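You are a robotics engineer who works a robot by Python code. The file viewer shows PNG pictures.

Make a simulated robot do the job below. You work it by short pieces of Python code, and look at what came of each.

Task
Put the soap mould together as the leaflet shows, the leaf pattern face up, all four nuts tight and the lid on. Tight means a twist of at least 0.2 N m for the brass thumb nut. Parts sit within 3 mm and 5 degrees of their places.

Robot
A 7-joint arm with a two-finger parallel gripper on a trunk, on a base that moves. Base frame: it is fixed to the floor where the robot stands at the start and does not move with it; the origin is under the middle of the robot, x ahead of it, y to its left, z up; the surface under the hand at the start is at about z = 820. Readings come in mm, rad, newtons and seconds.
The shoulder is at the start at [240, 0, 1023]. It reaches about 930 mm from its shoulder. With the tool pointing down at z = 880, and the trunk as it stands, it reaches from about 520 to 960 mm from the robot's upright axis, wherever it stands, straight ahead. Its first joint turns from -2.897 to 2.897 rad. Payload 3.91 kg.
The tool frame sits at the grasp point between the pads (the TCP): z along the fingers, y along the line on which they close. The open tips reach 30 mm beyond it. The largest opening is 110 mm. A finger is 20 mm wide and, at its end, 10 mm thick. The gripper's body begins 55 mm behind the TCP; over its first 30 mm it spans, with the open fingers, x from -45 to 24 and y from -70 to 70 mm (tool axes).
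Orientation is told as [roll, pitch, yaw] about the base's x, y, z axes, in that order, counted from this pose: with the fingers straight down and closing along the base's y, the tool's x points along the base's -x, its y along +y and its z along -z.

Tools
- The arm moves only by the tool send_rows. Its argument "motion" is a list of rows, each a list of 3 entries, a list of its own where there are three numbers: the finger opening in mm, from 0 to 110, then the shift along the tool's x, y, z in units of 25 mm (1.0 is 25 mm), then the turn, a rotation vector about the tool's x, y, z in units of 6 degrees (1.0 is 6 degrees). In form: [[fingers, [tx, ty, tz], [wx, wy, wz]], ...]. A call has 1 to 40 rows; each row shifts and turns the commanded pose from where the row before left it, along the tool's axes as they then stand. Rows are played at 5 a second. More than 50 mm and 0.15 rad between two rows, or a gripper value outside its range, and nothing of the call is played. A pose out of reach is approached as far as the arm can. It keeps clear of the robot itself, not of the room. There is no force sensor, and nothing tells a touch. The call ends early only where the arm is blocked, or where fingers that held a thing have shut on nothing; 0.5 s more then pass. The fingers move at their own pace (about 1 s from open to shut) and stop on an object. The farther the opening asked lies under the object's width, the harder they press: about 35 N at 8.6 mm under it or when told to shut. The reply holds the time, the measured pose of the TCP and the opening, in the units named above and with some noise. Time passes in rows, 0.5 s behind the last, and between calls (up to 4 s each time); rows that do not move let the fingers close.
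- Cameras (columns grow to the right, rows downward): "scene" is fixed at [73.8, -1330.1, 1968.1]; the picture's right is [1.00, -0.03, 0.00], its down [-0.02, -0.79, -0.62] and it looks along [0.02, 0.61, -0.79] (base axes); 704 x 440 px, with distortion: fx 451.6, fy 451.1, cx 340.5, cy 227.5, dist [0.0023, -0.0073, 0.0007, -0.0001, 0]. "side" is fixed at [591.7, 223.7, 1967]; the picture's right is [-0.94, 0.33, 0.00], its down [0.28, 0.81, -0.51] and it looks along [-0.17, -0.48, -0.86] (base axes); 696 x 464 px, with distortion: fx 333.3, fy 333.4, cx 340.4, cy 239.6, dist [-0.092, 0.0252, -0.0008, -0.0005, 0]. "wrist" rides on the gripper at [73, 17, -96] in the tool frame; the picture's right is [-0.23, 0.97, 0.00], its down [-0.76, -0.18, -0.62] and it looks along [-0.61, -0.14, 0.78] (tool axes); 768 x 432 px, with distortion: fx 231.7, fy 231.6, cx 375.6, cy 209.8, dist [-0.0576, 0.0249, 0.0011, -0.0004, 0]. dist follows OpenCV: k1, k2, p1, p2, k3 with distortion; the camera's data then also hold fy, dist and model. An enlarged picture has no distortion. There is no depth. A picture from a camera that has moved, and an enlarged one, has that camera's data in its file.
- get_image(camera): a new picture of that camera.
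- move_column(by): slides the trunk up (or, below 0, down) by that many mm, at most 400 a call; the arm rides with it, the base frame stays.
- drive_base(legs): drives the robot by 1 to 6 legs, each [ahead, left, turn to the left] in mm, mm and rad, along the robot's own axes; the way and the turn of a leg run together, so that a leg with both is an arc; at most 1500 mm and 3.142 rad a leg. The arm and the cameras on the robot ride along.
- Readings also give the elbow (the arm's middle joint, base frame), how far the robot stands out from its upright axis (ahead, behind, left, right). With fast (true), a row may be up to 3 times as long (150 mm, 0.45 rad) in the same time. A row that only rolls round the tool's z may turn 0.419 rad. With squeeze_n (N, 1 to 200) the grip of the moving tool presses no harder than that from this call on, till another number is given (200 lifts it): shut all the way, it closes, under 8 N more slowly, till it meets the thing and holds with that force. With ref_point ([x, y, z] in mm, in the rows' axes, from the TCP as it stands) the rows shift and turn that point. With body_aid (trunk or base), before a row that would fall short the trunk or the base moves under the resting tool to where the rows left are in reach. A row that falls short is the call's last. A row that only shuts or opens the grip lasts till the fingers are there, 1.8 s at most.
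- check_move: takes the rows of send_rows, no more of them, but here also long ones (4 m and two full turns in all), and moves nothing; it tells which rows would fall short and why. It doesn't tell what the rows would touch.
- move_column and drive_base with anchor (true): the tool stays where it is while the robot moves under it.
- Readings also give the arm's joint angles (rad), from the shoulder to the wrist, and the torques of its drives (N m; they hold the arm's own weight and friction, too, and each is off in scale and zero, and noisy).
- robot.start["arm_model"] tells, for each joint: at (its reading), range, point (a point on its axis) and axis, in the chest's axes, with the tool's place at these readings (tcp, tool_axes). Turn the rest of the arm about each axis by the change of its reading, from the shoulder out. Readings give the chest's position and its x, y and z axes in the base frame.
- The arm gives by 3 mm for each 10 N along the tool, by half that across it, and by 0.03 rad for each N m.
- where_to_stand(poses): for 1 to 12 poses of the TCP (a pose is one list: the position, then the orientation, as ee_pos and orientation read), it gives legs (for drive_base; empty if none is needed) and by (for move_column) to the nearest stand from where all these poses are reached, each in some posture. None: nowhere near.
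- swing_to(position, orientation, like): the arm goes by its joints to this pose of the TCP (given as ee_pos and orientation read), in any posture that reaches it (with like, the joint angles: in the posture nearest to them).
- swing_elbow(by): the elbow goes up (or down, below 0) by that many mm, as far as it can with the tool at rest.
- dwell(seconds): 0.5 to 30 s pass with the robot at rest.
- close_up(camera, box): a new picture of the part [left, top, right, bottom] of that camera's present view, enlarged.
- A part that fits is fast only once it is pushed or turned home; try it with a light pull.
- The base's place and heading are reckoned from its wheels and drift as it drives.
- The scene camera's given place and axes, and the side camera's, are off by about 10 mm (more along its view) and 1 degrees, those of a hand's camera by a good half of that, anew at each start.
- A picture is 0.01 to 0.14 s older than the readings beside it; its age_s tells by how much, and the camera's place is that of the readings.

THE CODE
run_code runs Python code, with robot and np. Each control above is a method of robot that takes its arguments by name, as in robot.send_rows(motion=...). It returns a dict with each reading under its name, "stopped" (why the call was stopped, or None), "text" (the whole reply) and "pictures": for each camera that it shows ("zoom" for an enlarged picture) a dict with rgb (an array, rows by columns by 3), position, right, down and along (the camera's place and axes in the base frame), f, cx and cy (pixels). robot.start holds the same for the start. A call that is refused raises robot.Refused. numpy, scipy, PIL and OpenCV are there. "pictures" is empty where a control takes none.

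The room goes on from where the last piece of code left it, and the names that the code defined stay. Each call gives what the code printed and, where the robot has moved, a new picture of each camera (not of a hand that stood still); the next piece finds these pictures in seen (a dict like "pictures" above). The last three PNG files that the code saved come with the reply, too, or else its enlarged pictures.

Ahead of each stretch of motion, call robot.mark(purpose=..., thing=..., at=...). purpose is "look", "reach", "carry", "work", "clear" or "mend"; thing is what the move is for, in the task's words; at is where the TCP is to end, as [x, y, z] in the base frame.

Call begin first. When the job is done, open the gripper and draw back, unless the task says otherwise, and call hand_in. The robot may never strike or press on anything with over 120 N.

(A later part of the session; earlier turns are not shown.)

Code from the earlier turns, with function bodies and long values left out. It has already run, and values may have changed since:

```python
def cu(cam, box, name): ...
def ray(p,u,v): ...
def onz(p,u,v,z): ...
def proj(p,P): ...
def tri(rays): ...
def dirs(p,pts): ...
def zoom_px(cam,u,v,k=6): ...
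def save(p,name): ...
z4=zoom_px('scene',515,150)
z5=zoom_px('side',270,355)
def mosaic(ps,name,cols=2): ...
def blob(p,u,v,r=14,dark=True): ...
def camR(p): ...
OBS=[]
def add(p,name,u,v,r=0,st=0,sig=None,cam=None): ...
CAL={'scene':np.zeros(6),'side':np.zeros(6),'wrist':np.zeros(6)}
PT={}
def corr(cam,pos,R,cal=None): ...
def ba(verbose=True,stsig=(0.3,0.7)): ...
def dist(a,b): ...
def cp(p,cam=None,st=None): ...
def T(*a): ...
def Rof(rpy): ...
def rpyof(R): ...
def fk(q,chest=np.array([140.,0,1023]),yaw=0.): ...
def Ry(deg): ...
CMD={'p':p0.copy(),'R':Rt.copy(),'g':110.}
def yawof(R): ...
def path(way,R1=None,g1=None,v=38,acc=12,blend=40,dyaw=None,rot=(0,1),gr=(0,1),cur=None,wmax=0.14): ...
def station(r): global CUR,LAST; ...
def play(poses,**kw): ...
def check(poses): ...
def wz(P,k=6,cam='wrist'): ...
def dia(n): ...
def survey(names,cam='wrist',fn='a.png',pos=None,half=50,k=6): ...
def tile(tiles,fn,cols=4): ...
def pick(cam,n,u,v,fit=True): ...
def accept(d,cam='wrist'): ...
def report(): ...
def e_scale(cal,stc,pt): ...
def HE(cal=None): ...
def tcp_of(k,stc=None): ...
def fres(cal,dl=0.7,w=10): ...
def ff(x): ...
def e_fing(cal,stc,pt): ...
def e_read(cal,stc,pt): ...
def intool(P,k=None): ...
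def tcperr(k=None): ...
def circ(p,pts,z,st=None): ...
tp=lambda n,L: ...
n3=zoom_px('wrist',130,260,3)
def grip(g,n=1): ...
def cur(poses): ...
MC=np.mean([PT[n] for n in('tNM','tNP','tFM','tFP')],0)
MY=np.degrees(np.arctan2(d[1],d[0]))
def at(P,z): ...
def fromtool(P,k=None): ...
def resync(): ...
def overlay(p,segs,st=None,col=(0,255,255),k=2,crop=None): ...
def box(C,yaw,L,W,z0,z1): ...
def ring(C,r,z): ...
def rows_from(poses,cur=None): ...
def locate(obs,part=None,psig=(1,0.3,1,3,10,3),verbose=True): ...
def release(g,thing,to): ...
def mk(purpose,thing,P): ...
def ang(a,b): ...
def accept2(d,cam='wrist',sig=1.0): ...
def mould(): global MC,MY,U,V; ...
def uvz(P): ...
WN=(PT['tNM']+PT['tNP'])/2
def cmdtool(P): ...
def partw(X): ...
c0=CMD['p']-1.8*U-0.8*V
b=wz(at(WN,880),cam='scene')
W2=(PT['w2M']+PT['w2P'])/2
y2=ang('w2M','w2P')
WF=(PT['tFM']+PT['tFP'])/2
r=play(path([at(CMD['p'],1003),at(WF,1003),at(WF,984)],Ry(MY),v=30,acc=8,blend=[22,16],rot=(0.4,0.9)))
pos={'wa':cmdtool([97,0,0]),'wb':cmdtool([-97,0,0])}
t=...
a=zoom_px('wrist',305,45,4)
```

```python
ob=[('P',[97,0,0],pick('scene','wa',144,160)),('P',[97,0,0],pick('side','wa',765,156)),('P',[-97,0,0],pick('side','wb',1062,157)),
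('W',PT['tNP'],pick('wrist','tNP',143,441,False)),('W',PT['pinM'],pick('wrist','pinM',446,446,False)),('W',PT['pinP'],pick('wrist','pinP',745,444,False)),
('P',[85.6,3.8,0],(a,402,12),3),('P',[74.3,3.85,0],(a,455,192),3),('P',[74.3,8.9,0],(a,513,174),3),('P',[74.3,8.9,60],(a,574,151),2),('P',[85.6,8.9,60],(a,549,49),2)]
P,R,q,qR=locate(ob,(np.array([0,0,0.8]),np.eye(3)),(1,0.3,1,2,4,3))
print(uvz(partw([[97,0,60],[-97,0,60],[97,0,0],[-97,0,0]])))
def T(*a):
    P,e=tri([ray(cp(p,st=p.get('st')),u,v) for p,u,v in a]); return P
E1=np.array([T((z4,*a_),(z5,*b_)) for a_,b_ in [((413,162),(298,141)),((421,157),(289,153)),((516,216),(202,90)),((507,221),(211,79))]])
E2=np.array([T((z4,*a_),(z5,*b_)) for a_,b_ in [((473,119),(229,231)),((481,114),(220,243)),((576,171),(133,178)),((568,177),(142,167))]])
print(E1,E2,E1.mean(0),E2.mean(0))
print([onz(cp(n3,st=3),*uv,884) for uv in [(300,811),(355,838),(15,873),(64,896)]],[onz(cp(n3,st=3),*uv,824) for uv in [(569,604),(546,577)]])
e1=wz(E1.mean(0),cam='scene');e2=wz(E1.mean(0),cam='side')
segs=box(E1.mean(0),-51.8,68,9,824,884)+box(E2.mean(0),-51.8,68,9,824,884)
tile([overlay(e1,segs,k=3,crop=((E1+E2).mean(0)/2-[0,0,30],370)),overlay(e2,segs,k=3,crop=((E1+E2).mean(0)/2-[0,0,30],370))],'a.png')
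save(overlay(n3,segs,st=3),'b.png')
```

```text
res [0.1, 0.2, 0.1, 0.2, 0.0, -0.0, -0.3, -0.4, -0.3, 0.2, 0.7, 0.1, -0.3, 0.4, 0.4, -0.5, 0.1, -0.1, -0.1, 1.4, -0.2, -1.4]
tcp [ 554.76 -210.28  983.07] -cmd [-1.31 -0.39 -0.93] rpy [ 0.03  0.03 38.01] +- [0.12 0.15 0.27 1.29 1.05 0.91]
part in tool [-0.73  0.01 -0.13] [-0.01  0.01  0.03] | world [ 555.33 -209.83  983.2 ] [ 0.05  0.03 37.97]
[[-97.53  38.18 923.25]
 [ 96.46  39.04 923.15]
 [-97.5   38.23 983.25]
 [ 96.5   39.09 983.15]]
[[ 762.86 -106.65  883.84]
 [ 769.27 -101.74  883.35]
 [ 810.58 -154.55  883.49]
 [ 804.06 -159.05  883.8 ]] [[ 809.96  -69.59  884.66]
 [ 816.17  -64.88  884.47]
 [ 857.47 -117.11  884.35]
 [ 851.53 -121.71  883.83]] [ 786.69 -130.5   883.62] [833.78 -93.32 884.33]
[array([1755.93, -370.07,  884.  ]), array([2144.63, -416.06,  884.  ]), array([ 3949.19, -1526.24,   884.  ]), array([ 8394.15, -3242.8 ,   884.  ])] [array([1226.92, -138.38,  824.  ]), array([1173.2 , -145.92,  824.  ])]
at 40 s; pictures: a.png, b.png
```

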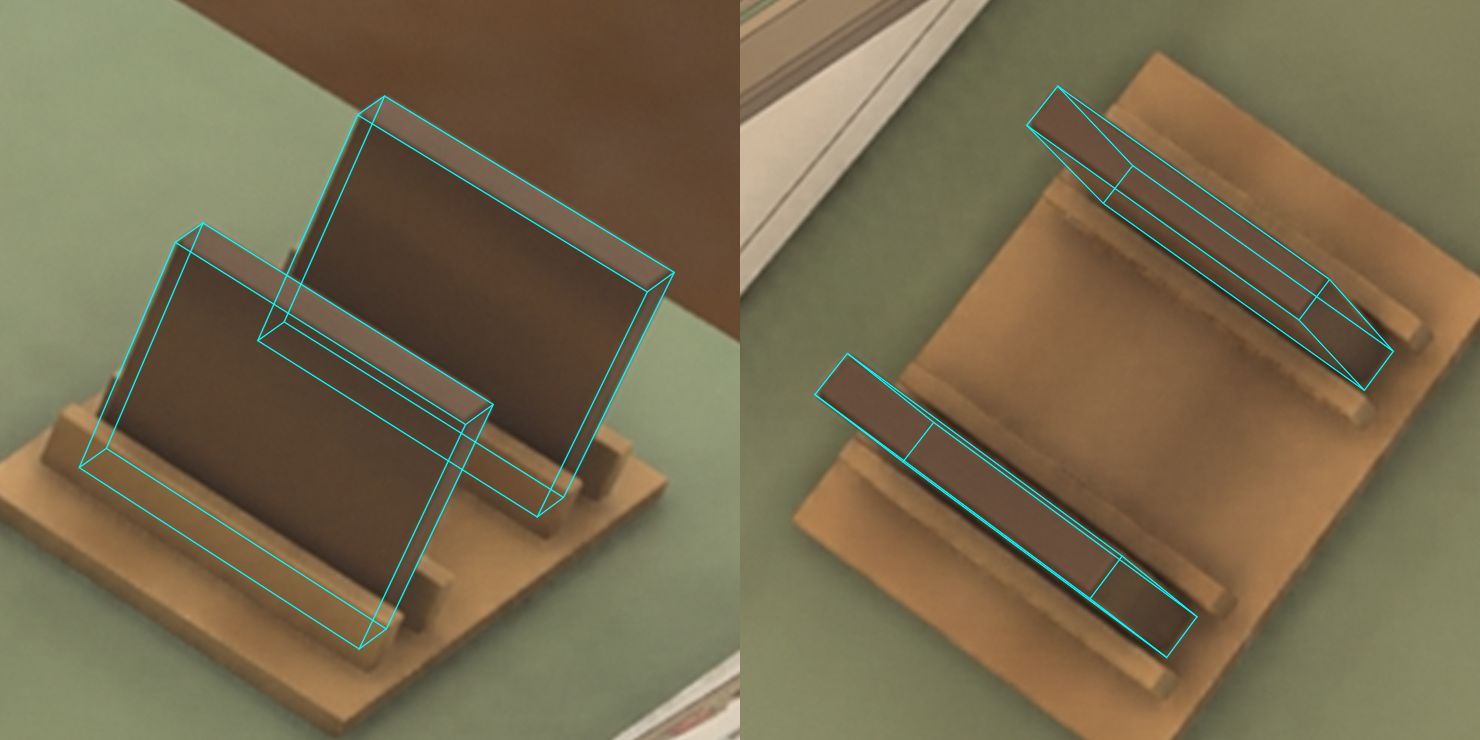

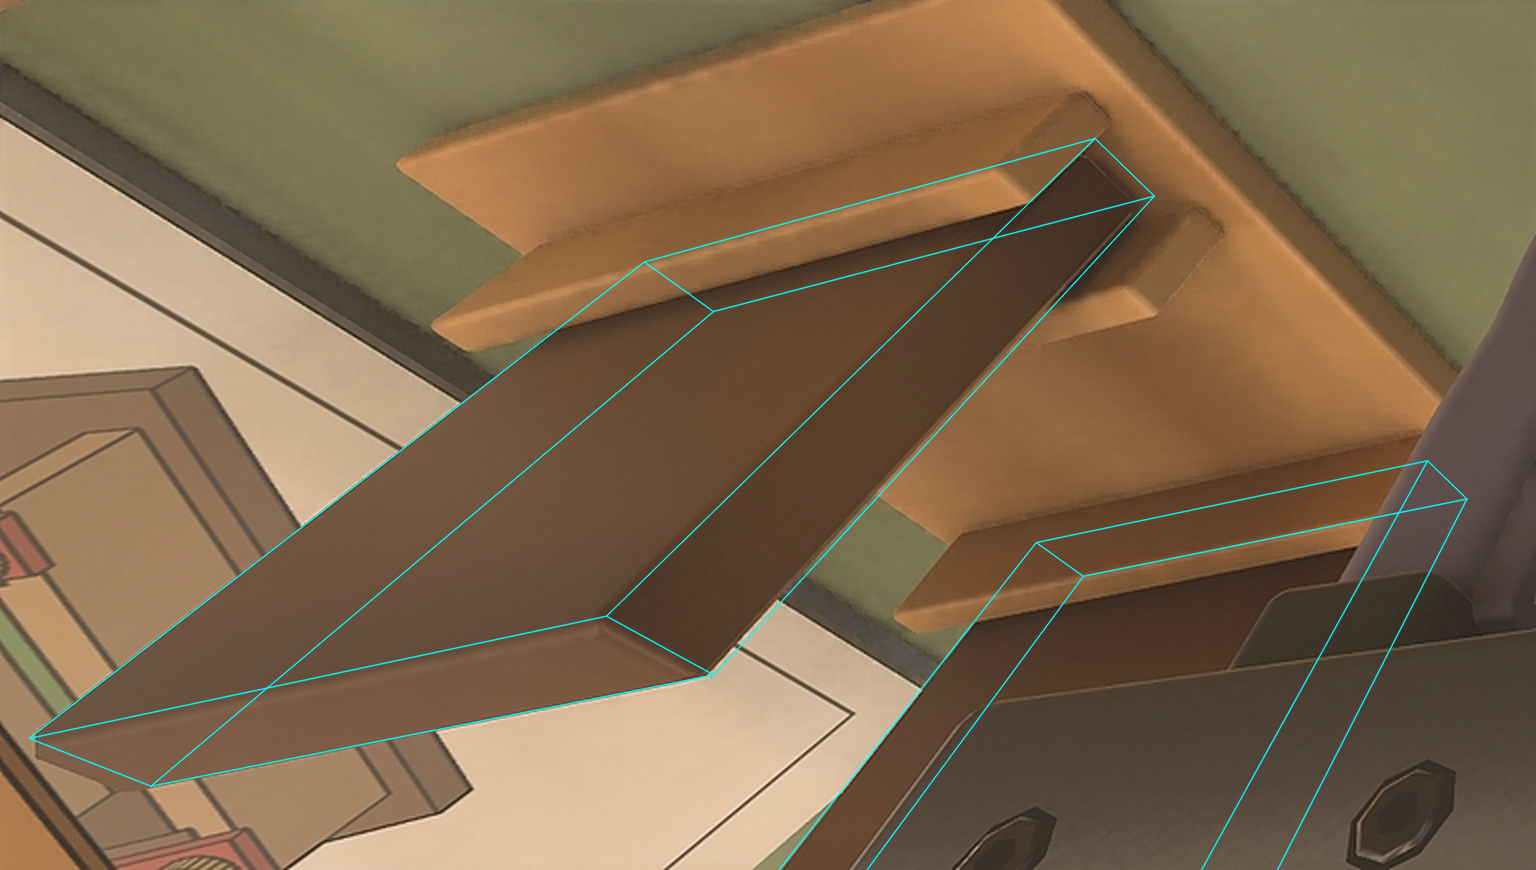

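```python
c0=CMD['p']+0.5*U+0.7*V
r=play(path([c0-[0,0,3],c0-[0,0,16]],Ry(MY+0.25),v=5,acc=2.5,blend=1,rot=(0,0.25)))
assert abs(r['ee_pos'][2]-CMD['p'][2])<2.5 and abs(r['joint torques'][5])<0.5
r=play(path([at(CMD['p'],896.2)],v=14,acc=4))
pos={'wa':at(PT['tFM'],897),'wb':at(PT['tFP'],897),'wc':at(PT['tNM'],897),'wd':at(PT['tNP'],897)}
t=survey(['wa','wc'],'scene',None,pos,half=35)+survey(['wa','wb','wc','wd'],'side',None,pos,half=35)
tile(t,'a.png',3); b=wz(at(WF,880),cam='scene'); save(overlay(b,box(WF,MY,226,18,837,897)),'c.png')
EP1=E1.mean(0);EP2=E2.mean(0)
for y in(-51.8,128.2):
    seq=[(at(CMD['p'],975),MY),(at(EP1,975),y),(at(EP1,895),y),(at(EP1,1010),y),(at(MC-80*U,1010),y),(at(MC-80*U,907),y),(at(MC-80*U,975),y),(at(EP2,975),y),(at(EP2,895),y),(at(EP2,1010),y),(at(MC+80*U,1010),y),(at(MC+80*U,907),y)]
    check([(p_,Ry(y_),0) for p_,y_ in seq])
```

```text
st 19 t 41.2 stop None pos [ 555.5 -210.   968.3] err [-1.4   0.14  0.3 ] rpy [ 0.17  0.17 38.27] cmd [ 0.    0.   38.48] g 17.2
   q [-0.55, 1.866, 1.297, 2.133, 1.171, 1.635, 0.834] tau [-1.06, 12.95, -8.66, -3.66, 0.79, -0.35, -0.02] elbow [548.7, 152.4, 1136.7] chest [139.7, 0.2, 1023.1] camT [ 72.55  15.9  -95.34]
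st 20 t 43.2 stop None pos [ 557.  -210.1  897. ] err [0.1  0.04 0.8 ] rpy [-0.06  0.06 38.45] cmd [ 0.    0.   38.48] g 17.2
   q [-0.546, 1.791, 1.449, 2.206, 1.321, 1.536, 0.803] tau [-0.03, 13.61, -9.19, -3.31, 0.56, -0.33, -0.09] elbow [557.9, 152.6, 1106.4] chest [139.7, 0.3, 1023.1] camT [ 73.36  16.82 -96.24]
would fall short: row 2, 3, 4, 8, 9, 10, 11 (row 2: joint 7 at its end (1 is at the shoulder); short by 4.0 mm and 0.017 rad; another posture of the arm reaches the last pose; with body_aid the robot looks for a place from which the rows are in reach)
every row is in reach
at 43 s; pictures: scene, wrist, side, a.png, c.png
```

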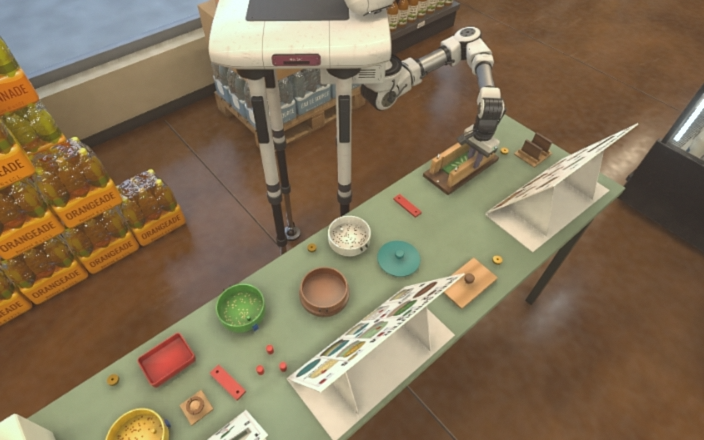

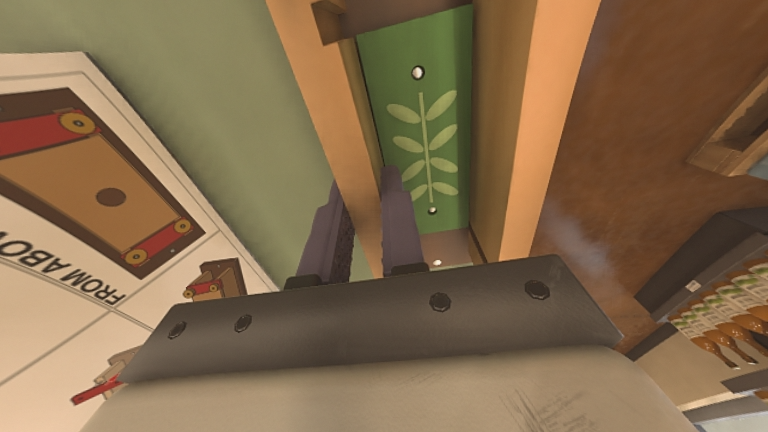

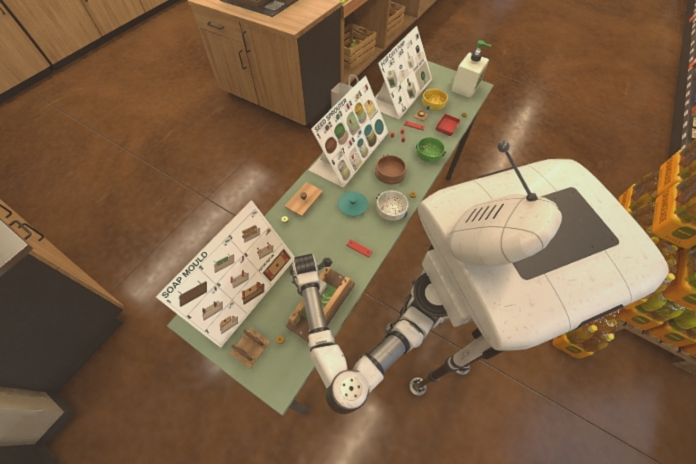

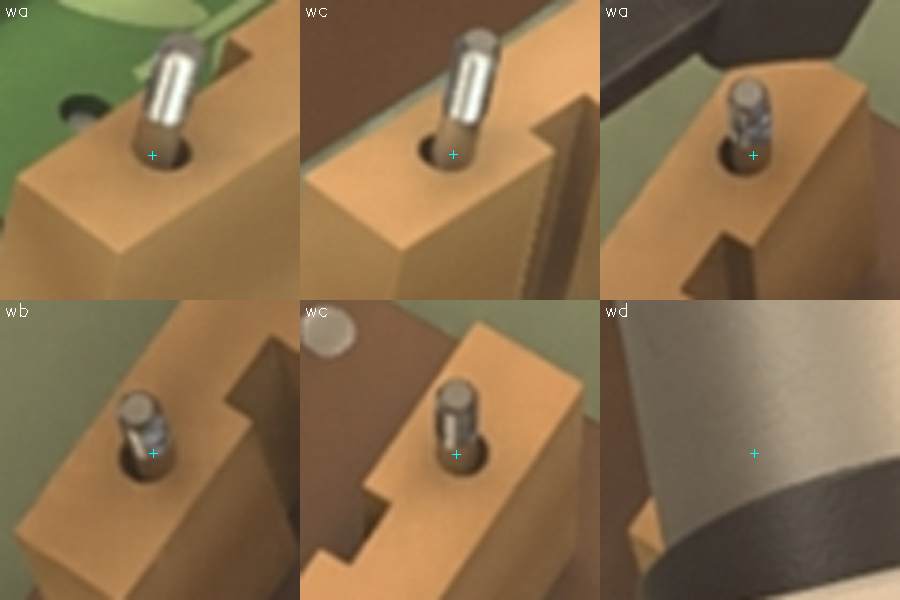

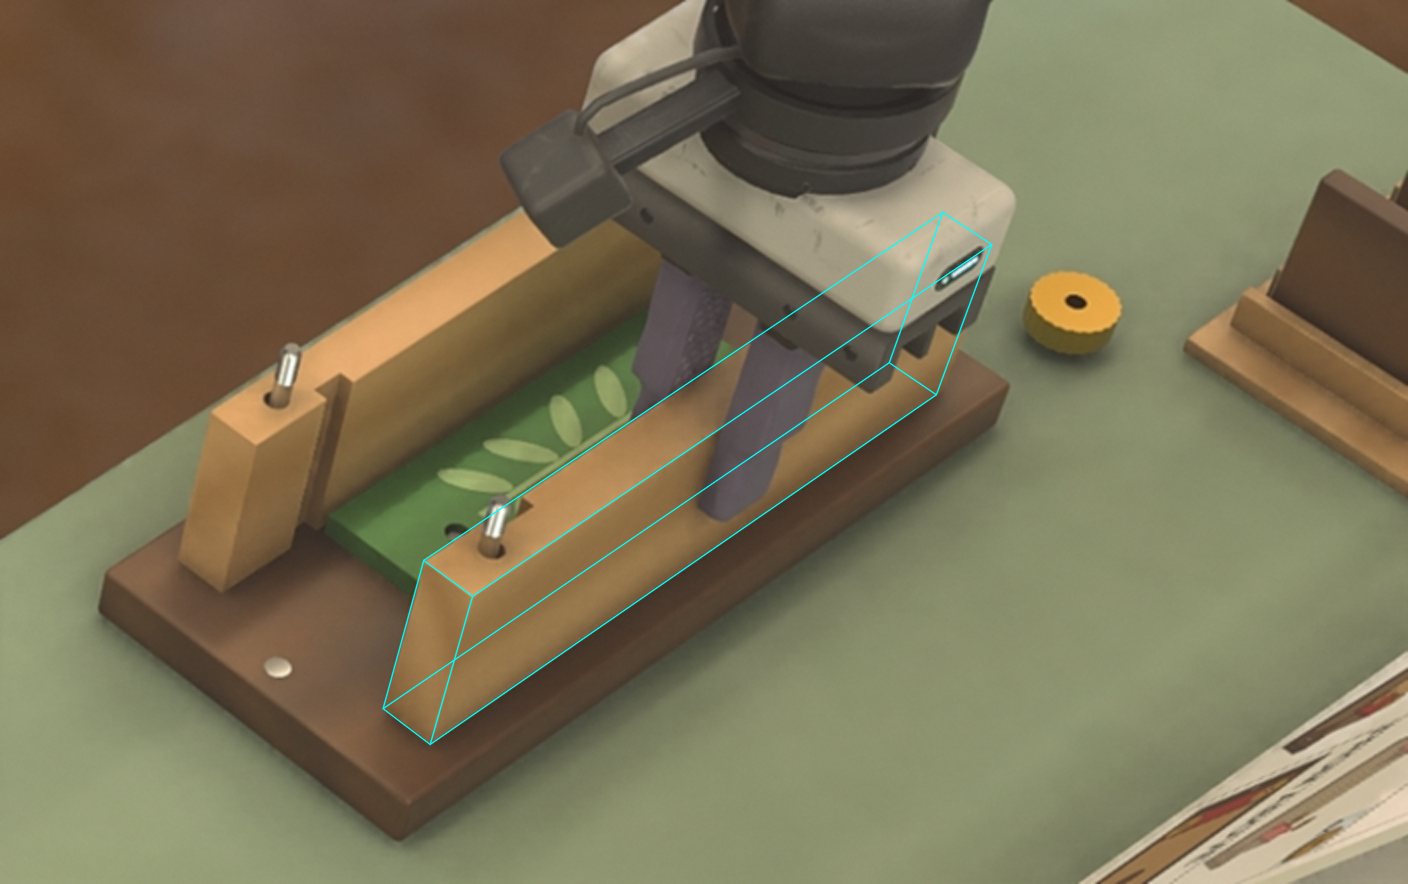

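```python
def close(lo,hi,**kw):
    r=play(grip(0),**kw)
    if r['gripper_width']>hi: r=play(grip(0))
    assert lo<r['gripper_width']<hi
    return r
release(38,'second side wall',at(CMD['p'],970))
mk('reach','first end plate',at(EP1,892))
r=play(path([at(CMD['p'],980),at(EP1,980),at(EP1,892)],Ry(MY+90),32,v=35,acc=9,blend=40,rot=(0.14,0.8),gr=(0.3,0.5)))
assert np.linalg.norm(np.array(r['ee_pos'])-CMD['p'])<4
close(6,11)
G1=MC-80*U
mk('carry','first end plate',at(G1,904))
r=play(path([at(CMD['p'],1008),at(G1,1008),at(G1,971)],Ry(MY+90),v=35,acc=8,blend=[45,25]))
a=zoom_px('wrist',355,190,2); b=wz(at(G1,910),cam='scene'); c=wz(at(G1,910),cam='side')
_=survey(['tNM','tFM','pinM','pinP','scrM','tNP','tFP','s1N','s1F'],half=70)
mosaic([a,b,c],'b.png')
```

```text
st 21 t 44.0 stop None pos [ 557.3 -210.1  897.1] err [0.4  0.04 0.9 ] rpy [-0.11  0.06 38.45] cmd [ 0.    0.   38.48] g 37.8
   q [-0.546, 1.789, 1.45, 2.203, 1.325, 1.536, 0.805] tau [-0.16, 12.52, -9.1, -2.3, -0.12, -0.02, 0.03] elbow [556.7, 151.7, 1105.3] chest [139.8, 0.2, 1023.0] camT [ 73.7   17.26 -94.86]
st 22 t 48.3 stop None pos [ 786.  -131.4  892.2] err [-0.69 -0.9   0.2 ] rpy [ -0.11   0.11 128.4 ] cmd [  0.     0.   128.23] g 31.7
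   q [-0.541, 1.806, 1.625, 1.538, 1.333, 1.524, -0.084] tau [-0.16, 18.98, -9.78, -2.06, -0.03, -0.12, 0.07] elbow [558.9, 150.2, 1107.5] chest [140.0, 0.4, 1023.1] camT [ 72.9   17.87 -96.39]
st 23 t 49.0 stop None pos [ 786.2 -131.3  892. ] err [-0.49 -0.8   0.  ] rpy [ -0.11   0.11 128.4 ] cmd [  0.     0.   128.23] g 8.2
   q [-0.541, 1.806, 1.625, 1.538, 1.333, 1.524, -0.084] tau [-0.17, 18.63, -9.38, -1.27, -0.01, -0.09, -0.02] elbow [558.9, 150.2, 1107.5] chest [140.0, 0.4, 1023.1] camT [ 72.9   17.87 -96.39]
st 24 t 53.0 stop None pos [ 468.6 -229.8  972.5] err [-0.36 -1.15  1.5 ] rpy [ -0.11   0.11 128.4 ] cmd [  0.     0.   128.23] g 8.2
   q [-0.475, 1.923, 1.223, 2.3, 1.084, 1.578, -0.988] tau [-0.51, 11.05, -7.09, -3.84, 0.03, -0.16, 0.02] elbow [552.3, 124.4, 1157.1] chest [140.1, 0.4, 1023.2] camT [ 71.12  16.09 -96.69]
at 53 s; pictures: scene, wrist, side, a.png, b.png
```

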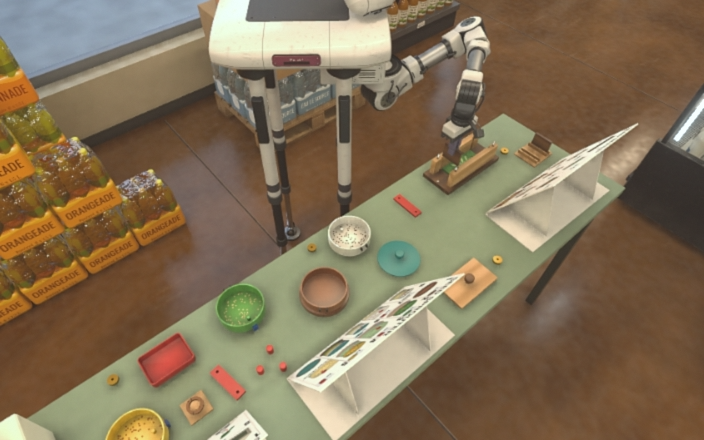

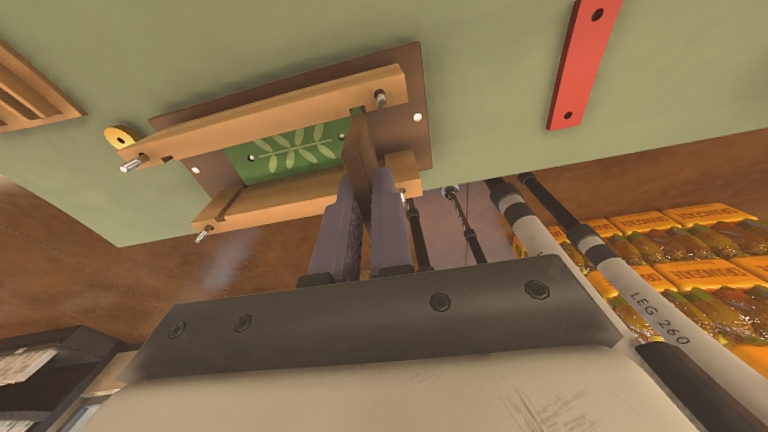

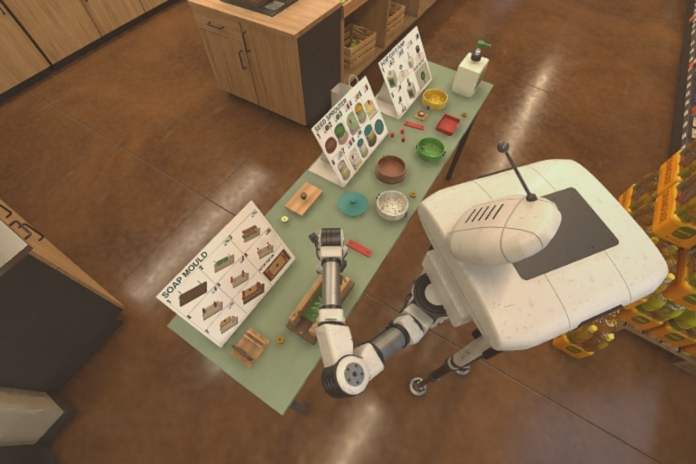

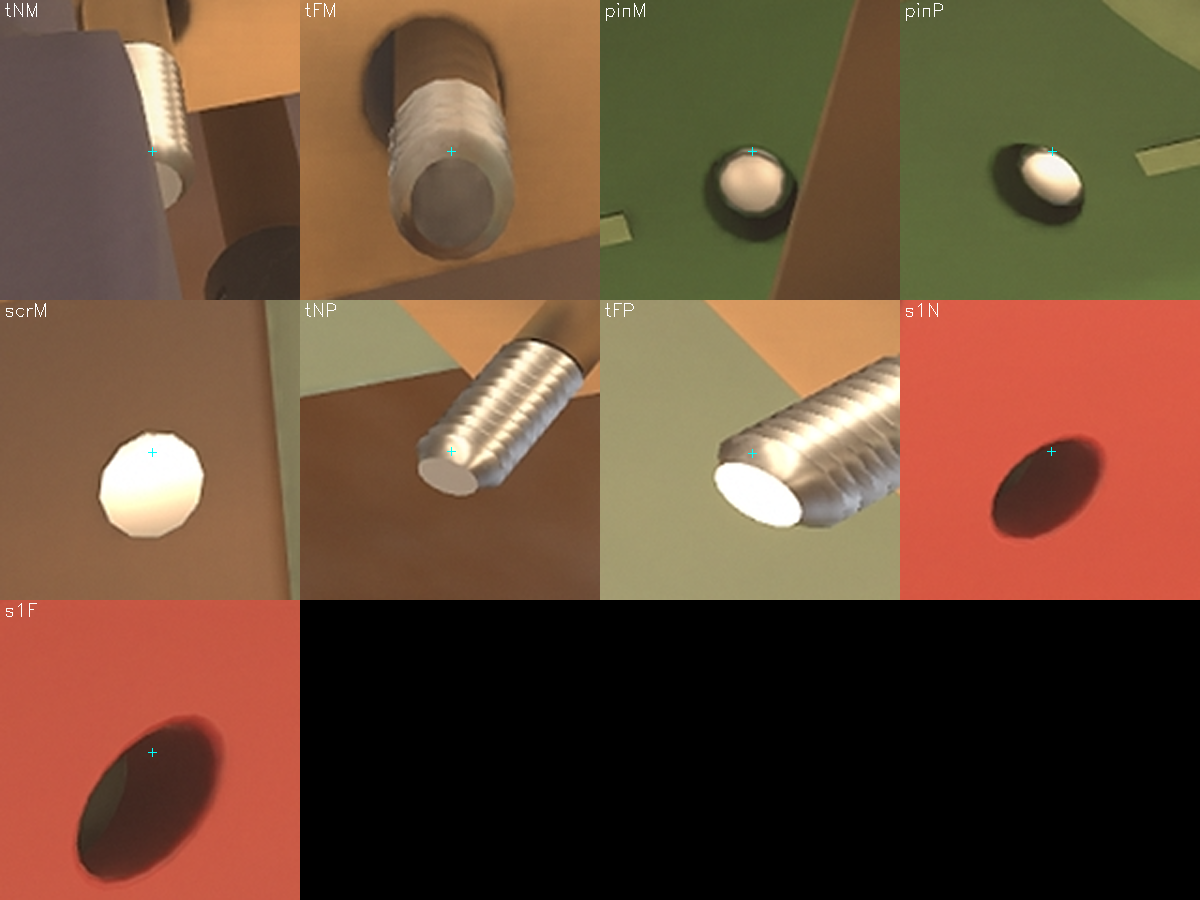

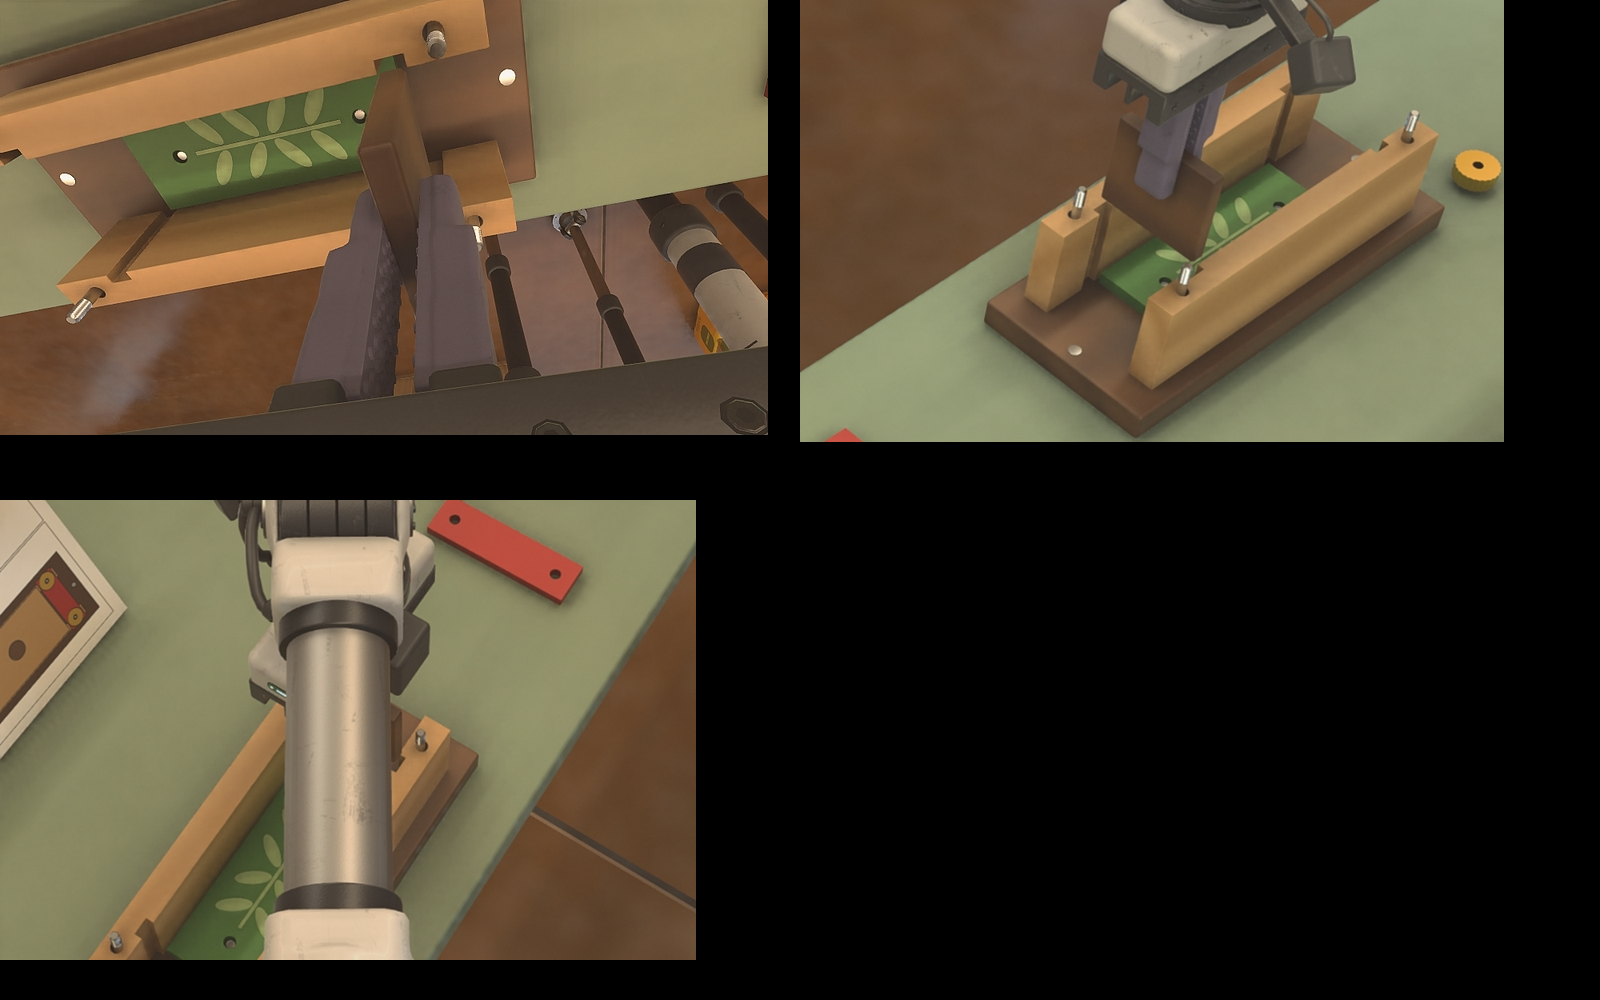

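```python
accept2(dict(tFM=(452,203),pinM=(752,184),pinP=(1051,178),scrM=(152,485),tNP=(448,476),tFP=(758,494),s1N=(1048,487),s1F=(150,799)),sig=0.6)
s=ba(False,stsig=(1.2,2.5)); tcperr(); print(np.round(s.fun[2*len(OBS)-16:2*len(OBS)],1),HE()[0],CAL['wrist']); mould()
def wall_segs(du,dv,side,dyaw=0):
    pr=[(-113,9),(113,9),(113,-9),(85.6,-9),(85.6,-3.85),(74.3,-3.85),(74.3,-9),(-74.3,-9),(-74.3,-3.85),(-85.6,-3.85),(-85.6,-9),(-113,-9),(-113,9)]
    return [[at(MC+(x+du)*U+(side*(39.15+y)+dv+x*dyaw)*V,897) for x,y in pr]]
def tbox(x0,x1,y0,y1,z0,z1,f=None):
    f=f or fromtool
    cs=[(x0,y0),(x1,y0),(x1,y1),(x0,y1),(x0,y0)]
    return [f([(x,y,z0) for x,y in cs]),f([(x,y,z1) for x,y in cs])]+[f([(x,y,z0),(x,y,z1)]) for x,y in cs[:4]]
a=zoom_px('wrist',365,135,5); a2=zoom_px('wrist',395,180,6); a3=zoom_px('wrist',190,190,4)
segs=wall_segs(0.5,0.4,1)+wall_segs(-0.5,-0.5,-1)+tbox(-34,34,-4.5,4.5,8,67)
save(overlay(a,segs),'a.png'); tile([overlay(a2,segs,crop=(at(G1-35*V-15*U,897),350)),overlay(b,segs,k=4,crop=(at(G1,915),350))],'b.png'); save(overlay(a3,segs),'c.png')
print(uvz(fromtool([[34,0,67],[-34,0,67]])))
```

```text
24 true [ 468.86 -229.3   972.15] err [-0.1  -0.65  1.15] [-0.01  0.13  0.1 ]
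[-0.3  0.2  0.  -0.5  0.7 -0.1 -0.   0.3  0.3  0.6 -0.3 -0.6 -0.  -0.1 -0.  -0. ] [ 73.87  22.25 -91.42] [ 4.69 -4.05  2.37 -0.64 -5.24 -2.93]
[ 531.75 -179.17  917.34] 38.23507305075099
[[-80.35  34.61 905.23]
 [-80.46 -33.39 905.07]]
at 53 s; pictures: a.png, b.png, c.png
```

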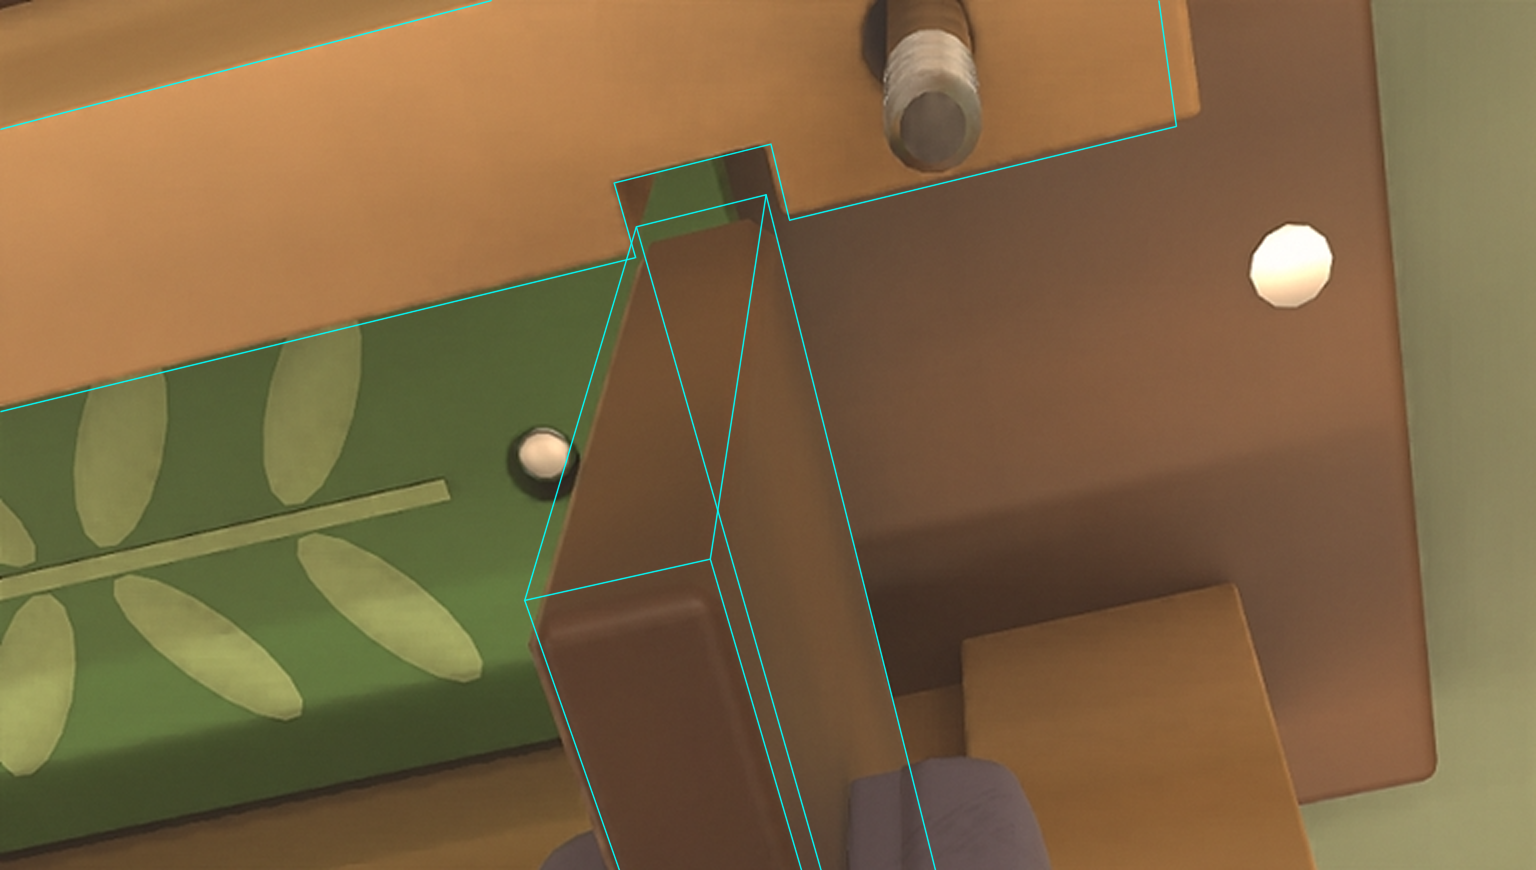

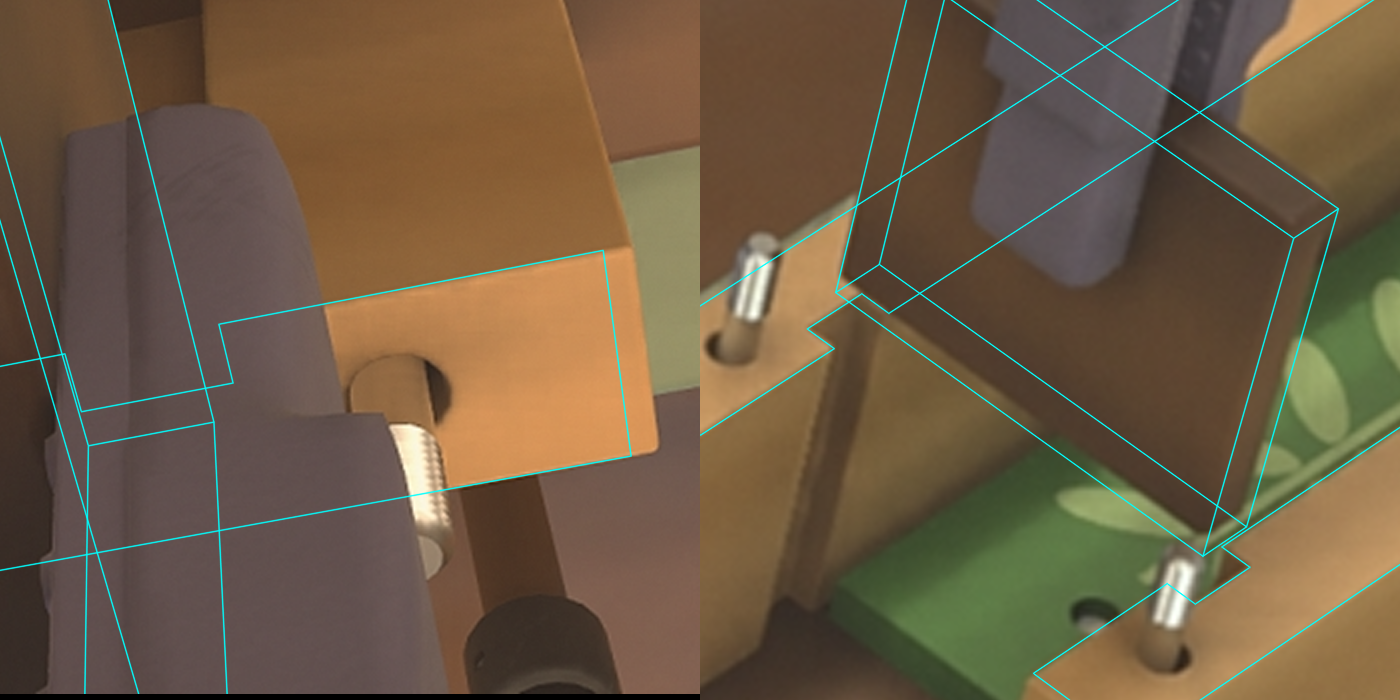

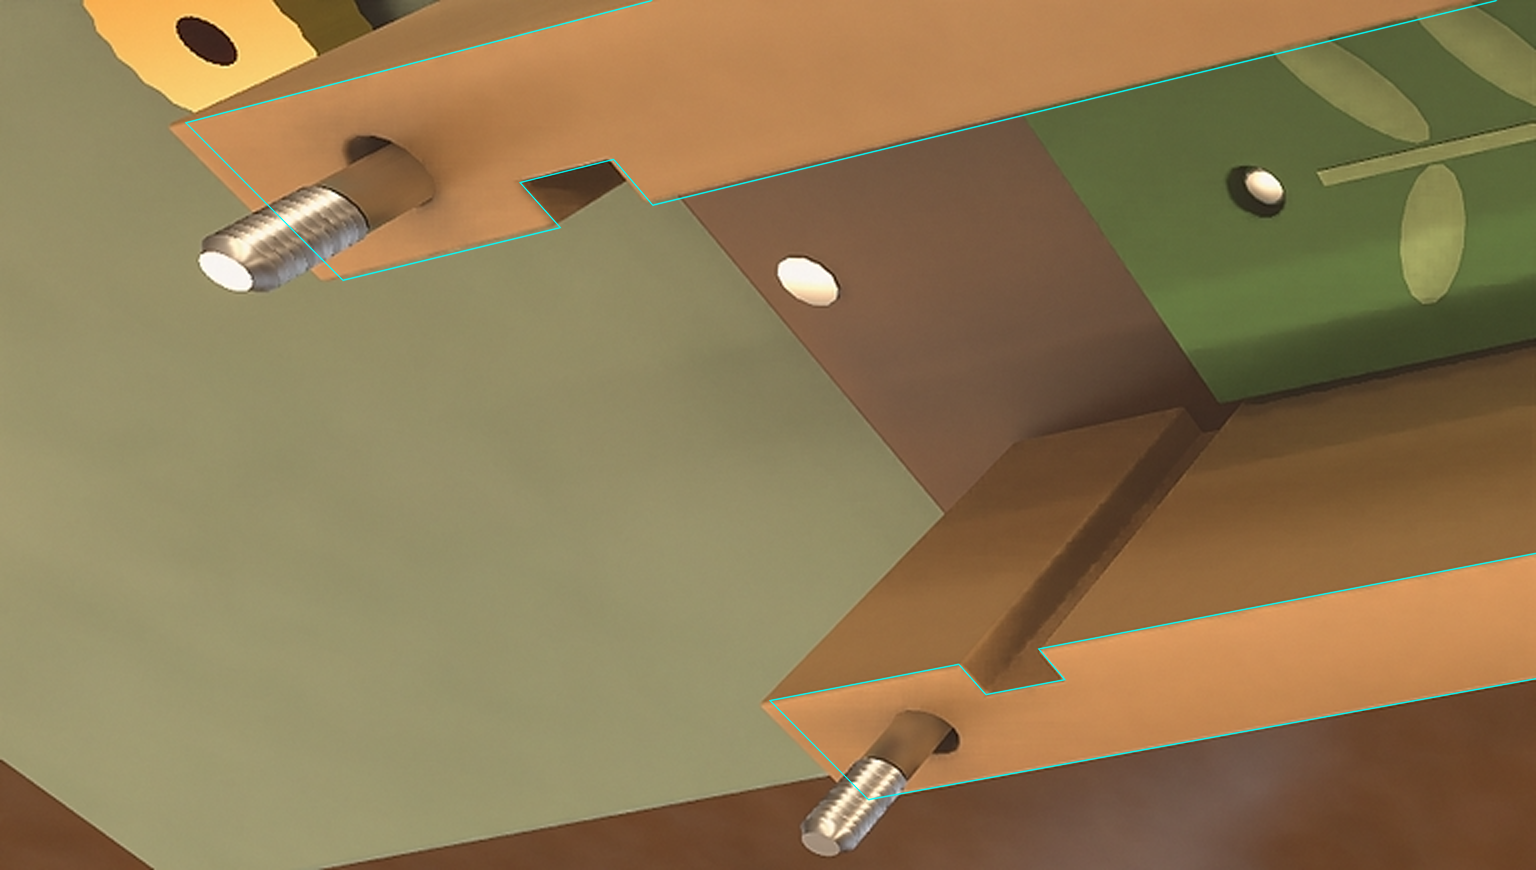

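```python
c0=CMD['p']+0.4*U+0.1*V
r=play(path([c0-[0,0,4],c0-[0,0,19]],v=6,acc=3,blend=1))
assert abs(r['ee_pos'][2]-CMD['p'][2])<3.2
r=play(path([at(CMD['p'],901.6)],v=14,acc=4))
b=wz(at(G1,890),cam='scene'); save(overlay(b,box(G1,MY,9,67,837,896),k=4,crop=(at(G1,880),350)),'c.png')
```

```text
st 25 t 54.2 stop None pos [ 469.  -228.7  953.7] err [-0.34 -0.22  1.7 ] rpy [ -0.11   0.11 128.4 ] cmd [  0.     0.   128.23] g 8.2
   q [-0.473, 1.908, 1.269, 2.325, 1.126, 1.548, -0.998] tau [0.6, 10.98, -7.27, -2.89, -0.01, -0.22, 0.0] elbow [553.0, 121.9, 1151.2] chest [140.0, 0.4, 1023.2] camT [ 72.41  18.   -95.19]
st 26 t 55.7 stop None pos [ 469.5 -229.6  903.7] err [ 0.16 -1.12  2.1 ] rpy [ -0.11   0.17 128.4 ] cmd [  0.     0.   128.23] g 8.2
   q [-0.454, 1.868, 1.405, 2.375, 1.25, 1.47, -1.026] tau [0.88, 11.72, -6.12, -1.59, -0.09, -0.31, -0.1] elbow [560.9, 117.7, 1131.7] chest [139.9, 0.5, 1023.3] camT [ 71.57  17.9  -94.92]
at 56 s; pictures: scene, wrist, side, c.png
```

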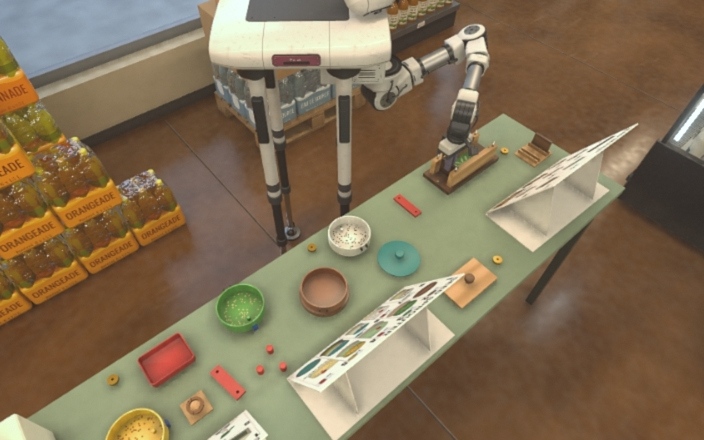

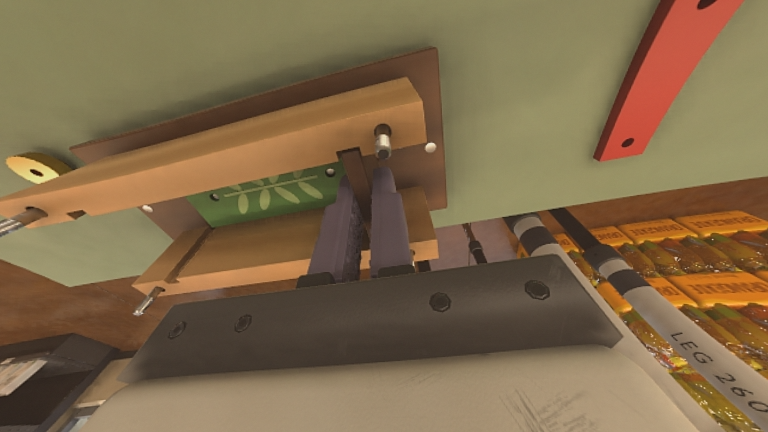

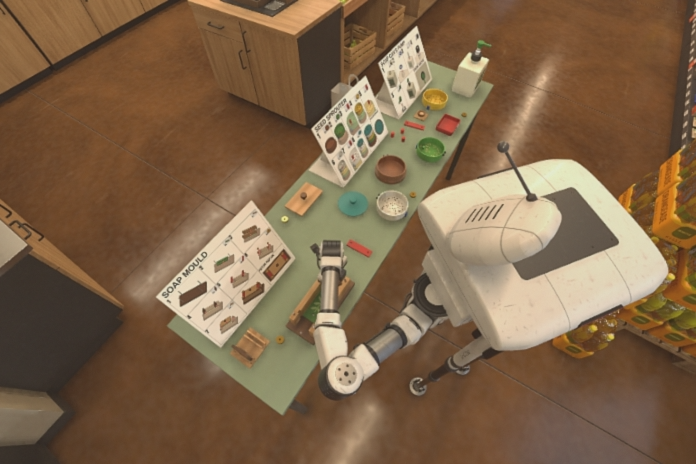

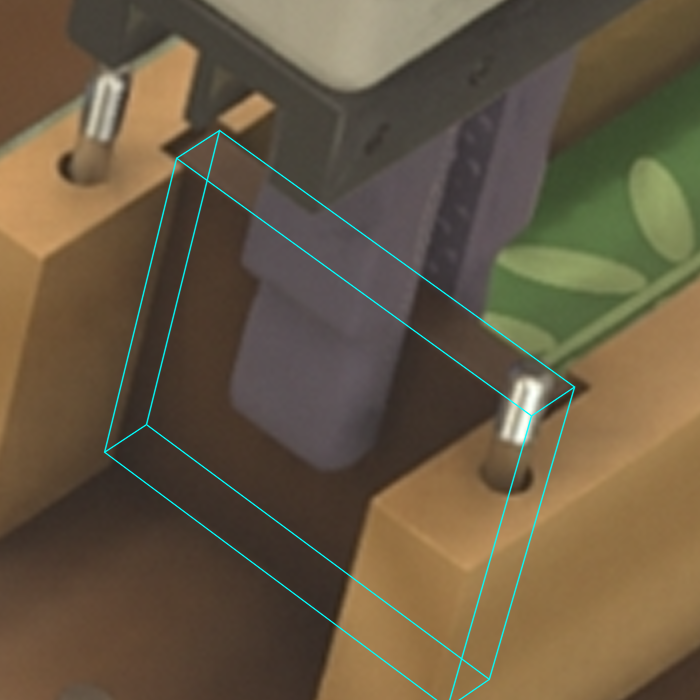

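```python
release(32,'first end plate',at(CMD['p'],970))
mk('reach','second end plate',at(EP2,892))
r=play(path([at(CMD['p'],975),at(EP2,975),at(EP2,892)],v=38,acc=9,blend=[30,40]))
assert np.linalg.norm(np.array(r['ee_pos'])-CMD['p'])<4
close(6,11)
G2=MC+80*U
mk('carry','second end plate',at(G2,903))
r=play(path([at(CMD['p'],1008),at(G2,1008),at(G2,971)],v=35,acc=8,blend=[45,25]))
_=survey(['tNM','tFM','pinM','pinP','scrP','tNP','tFP','nutA'],half=70)
```

```text
st 27 t 56.7 stop None pos [ 467.6 -229.3  901.7] err [-1.74 -0.82  0.1 ] rpy [ -0.11   0.11 128.4 ] cmd [  0.     0.   128.23] g 32.4
   q [-0.454, 1.866, 1.408, 2.377, 1.253, 1.466, -1.028] tau [-0.28, 12.16, -7.86, -2.16, -0.07, -0.01, 0.04] elbow [562.4, 120.3, 1131.2] chest [140.0, 0.4, 1023.1] camT [ 72.92  16.24 -95.09]
st 28 t 60.7 stop None pos [831.5 -93.5 892.1] err [-2.28 -0.18  0.1 ] rpy [ -0.11   0.11 128.4 ] cmd [  0.     0.   128.23] g 32.4
   q [-0.529, 1.684, 1.513, 1.36, 1.473, 1.649, 0.063] tau [-0.51, 20.14, -9.46, -0.23, 0.0, -0.21, -0.04] elbow [565.8, 150.8, 1064.0] chest [140.0, 0.4, 1023.3] camT [ 73.06  17.5  -95.29]
st 29 t 61.7 stop None pos [831.5 -93.5 892.1] err [-2.28 -0.18  0.1 ] rpy [ -0.11   0.11 128.4 ] cmd [  0.     0.   128.23] g 8.3
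   q [-0.529, 1.684, 1.513, 1.361, 1.473, 1.648, 0.063] tau [-0.67, 19.81, -9.08, -1.29, -0.1, -0.08, 0.01] elbow [565.8, 150.8, 1064.0] chest [140.0, 0.4, 1023.3] camT [ 73.06  17.5  -95.19]
st 30 t 65.1 stop None pos [ 592.9 -130.9  970.9] err [-1.68 -1.24 -0.1 ] rpy [  0.     0.   128.23] cmd [  0.     0.   128.23] g 8.3
   q [-0.775, 1.826, 1.264, 2.145, 1.189, 1.681, -0.527] tau [-0.29, 13.41, -8.39, -3.26, 0.03, -0.16, -0.01] elbow [511.4, 218.2, 1123.2] chest [140.0, 0.4, 1023.6] camT [ 72.53  17.16 -95.7 ]
at 65 s; pictures: scene, wrist, side, a.png
```

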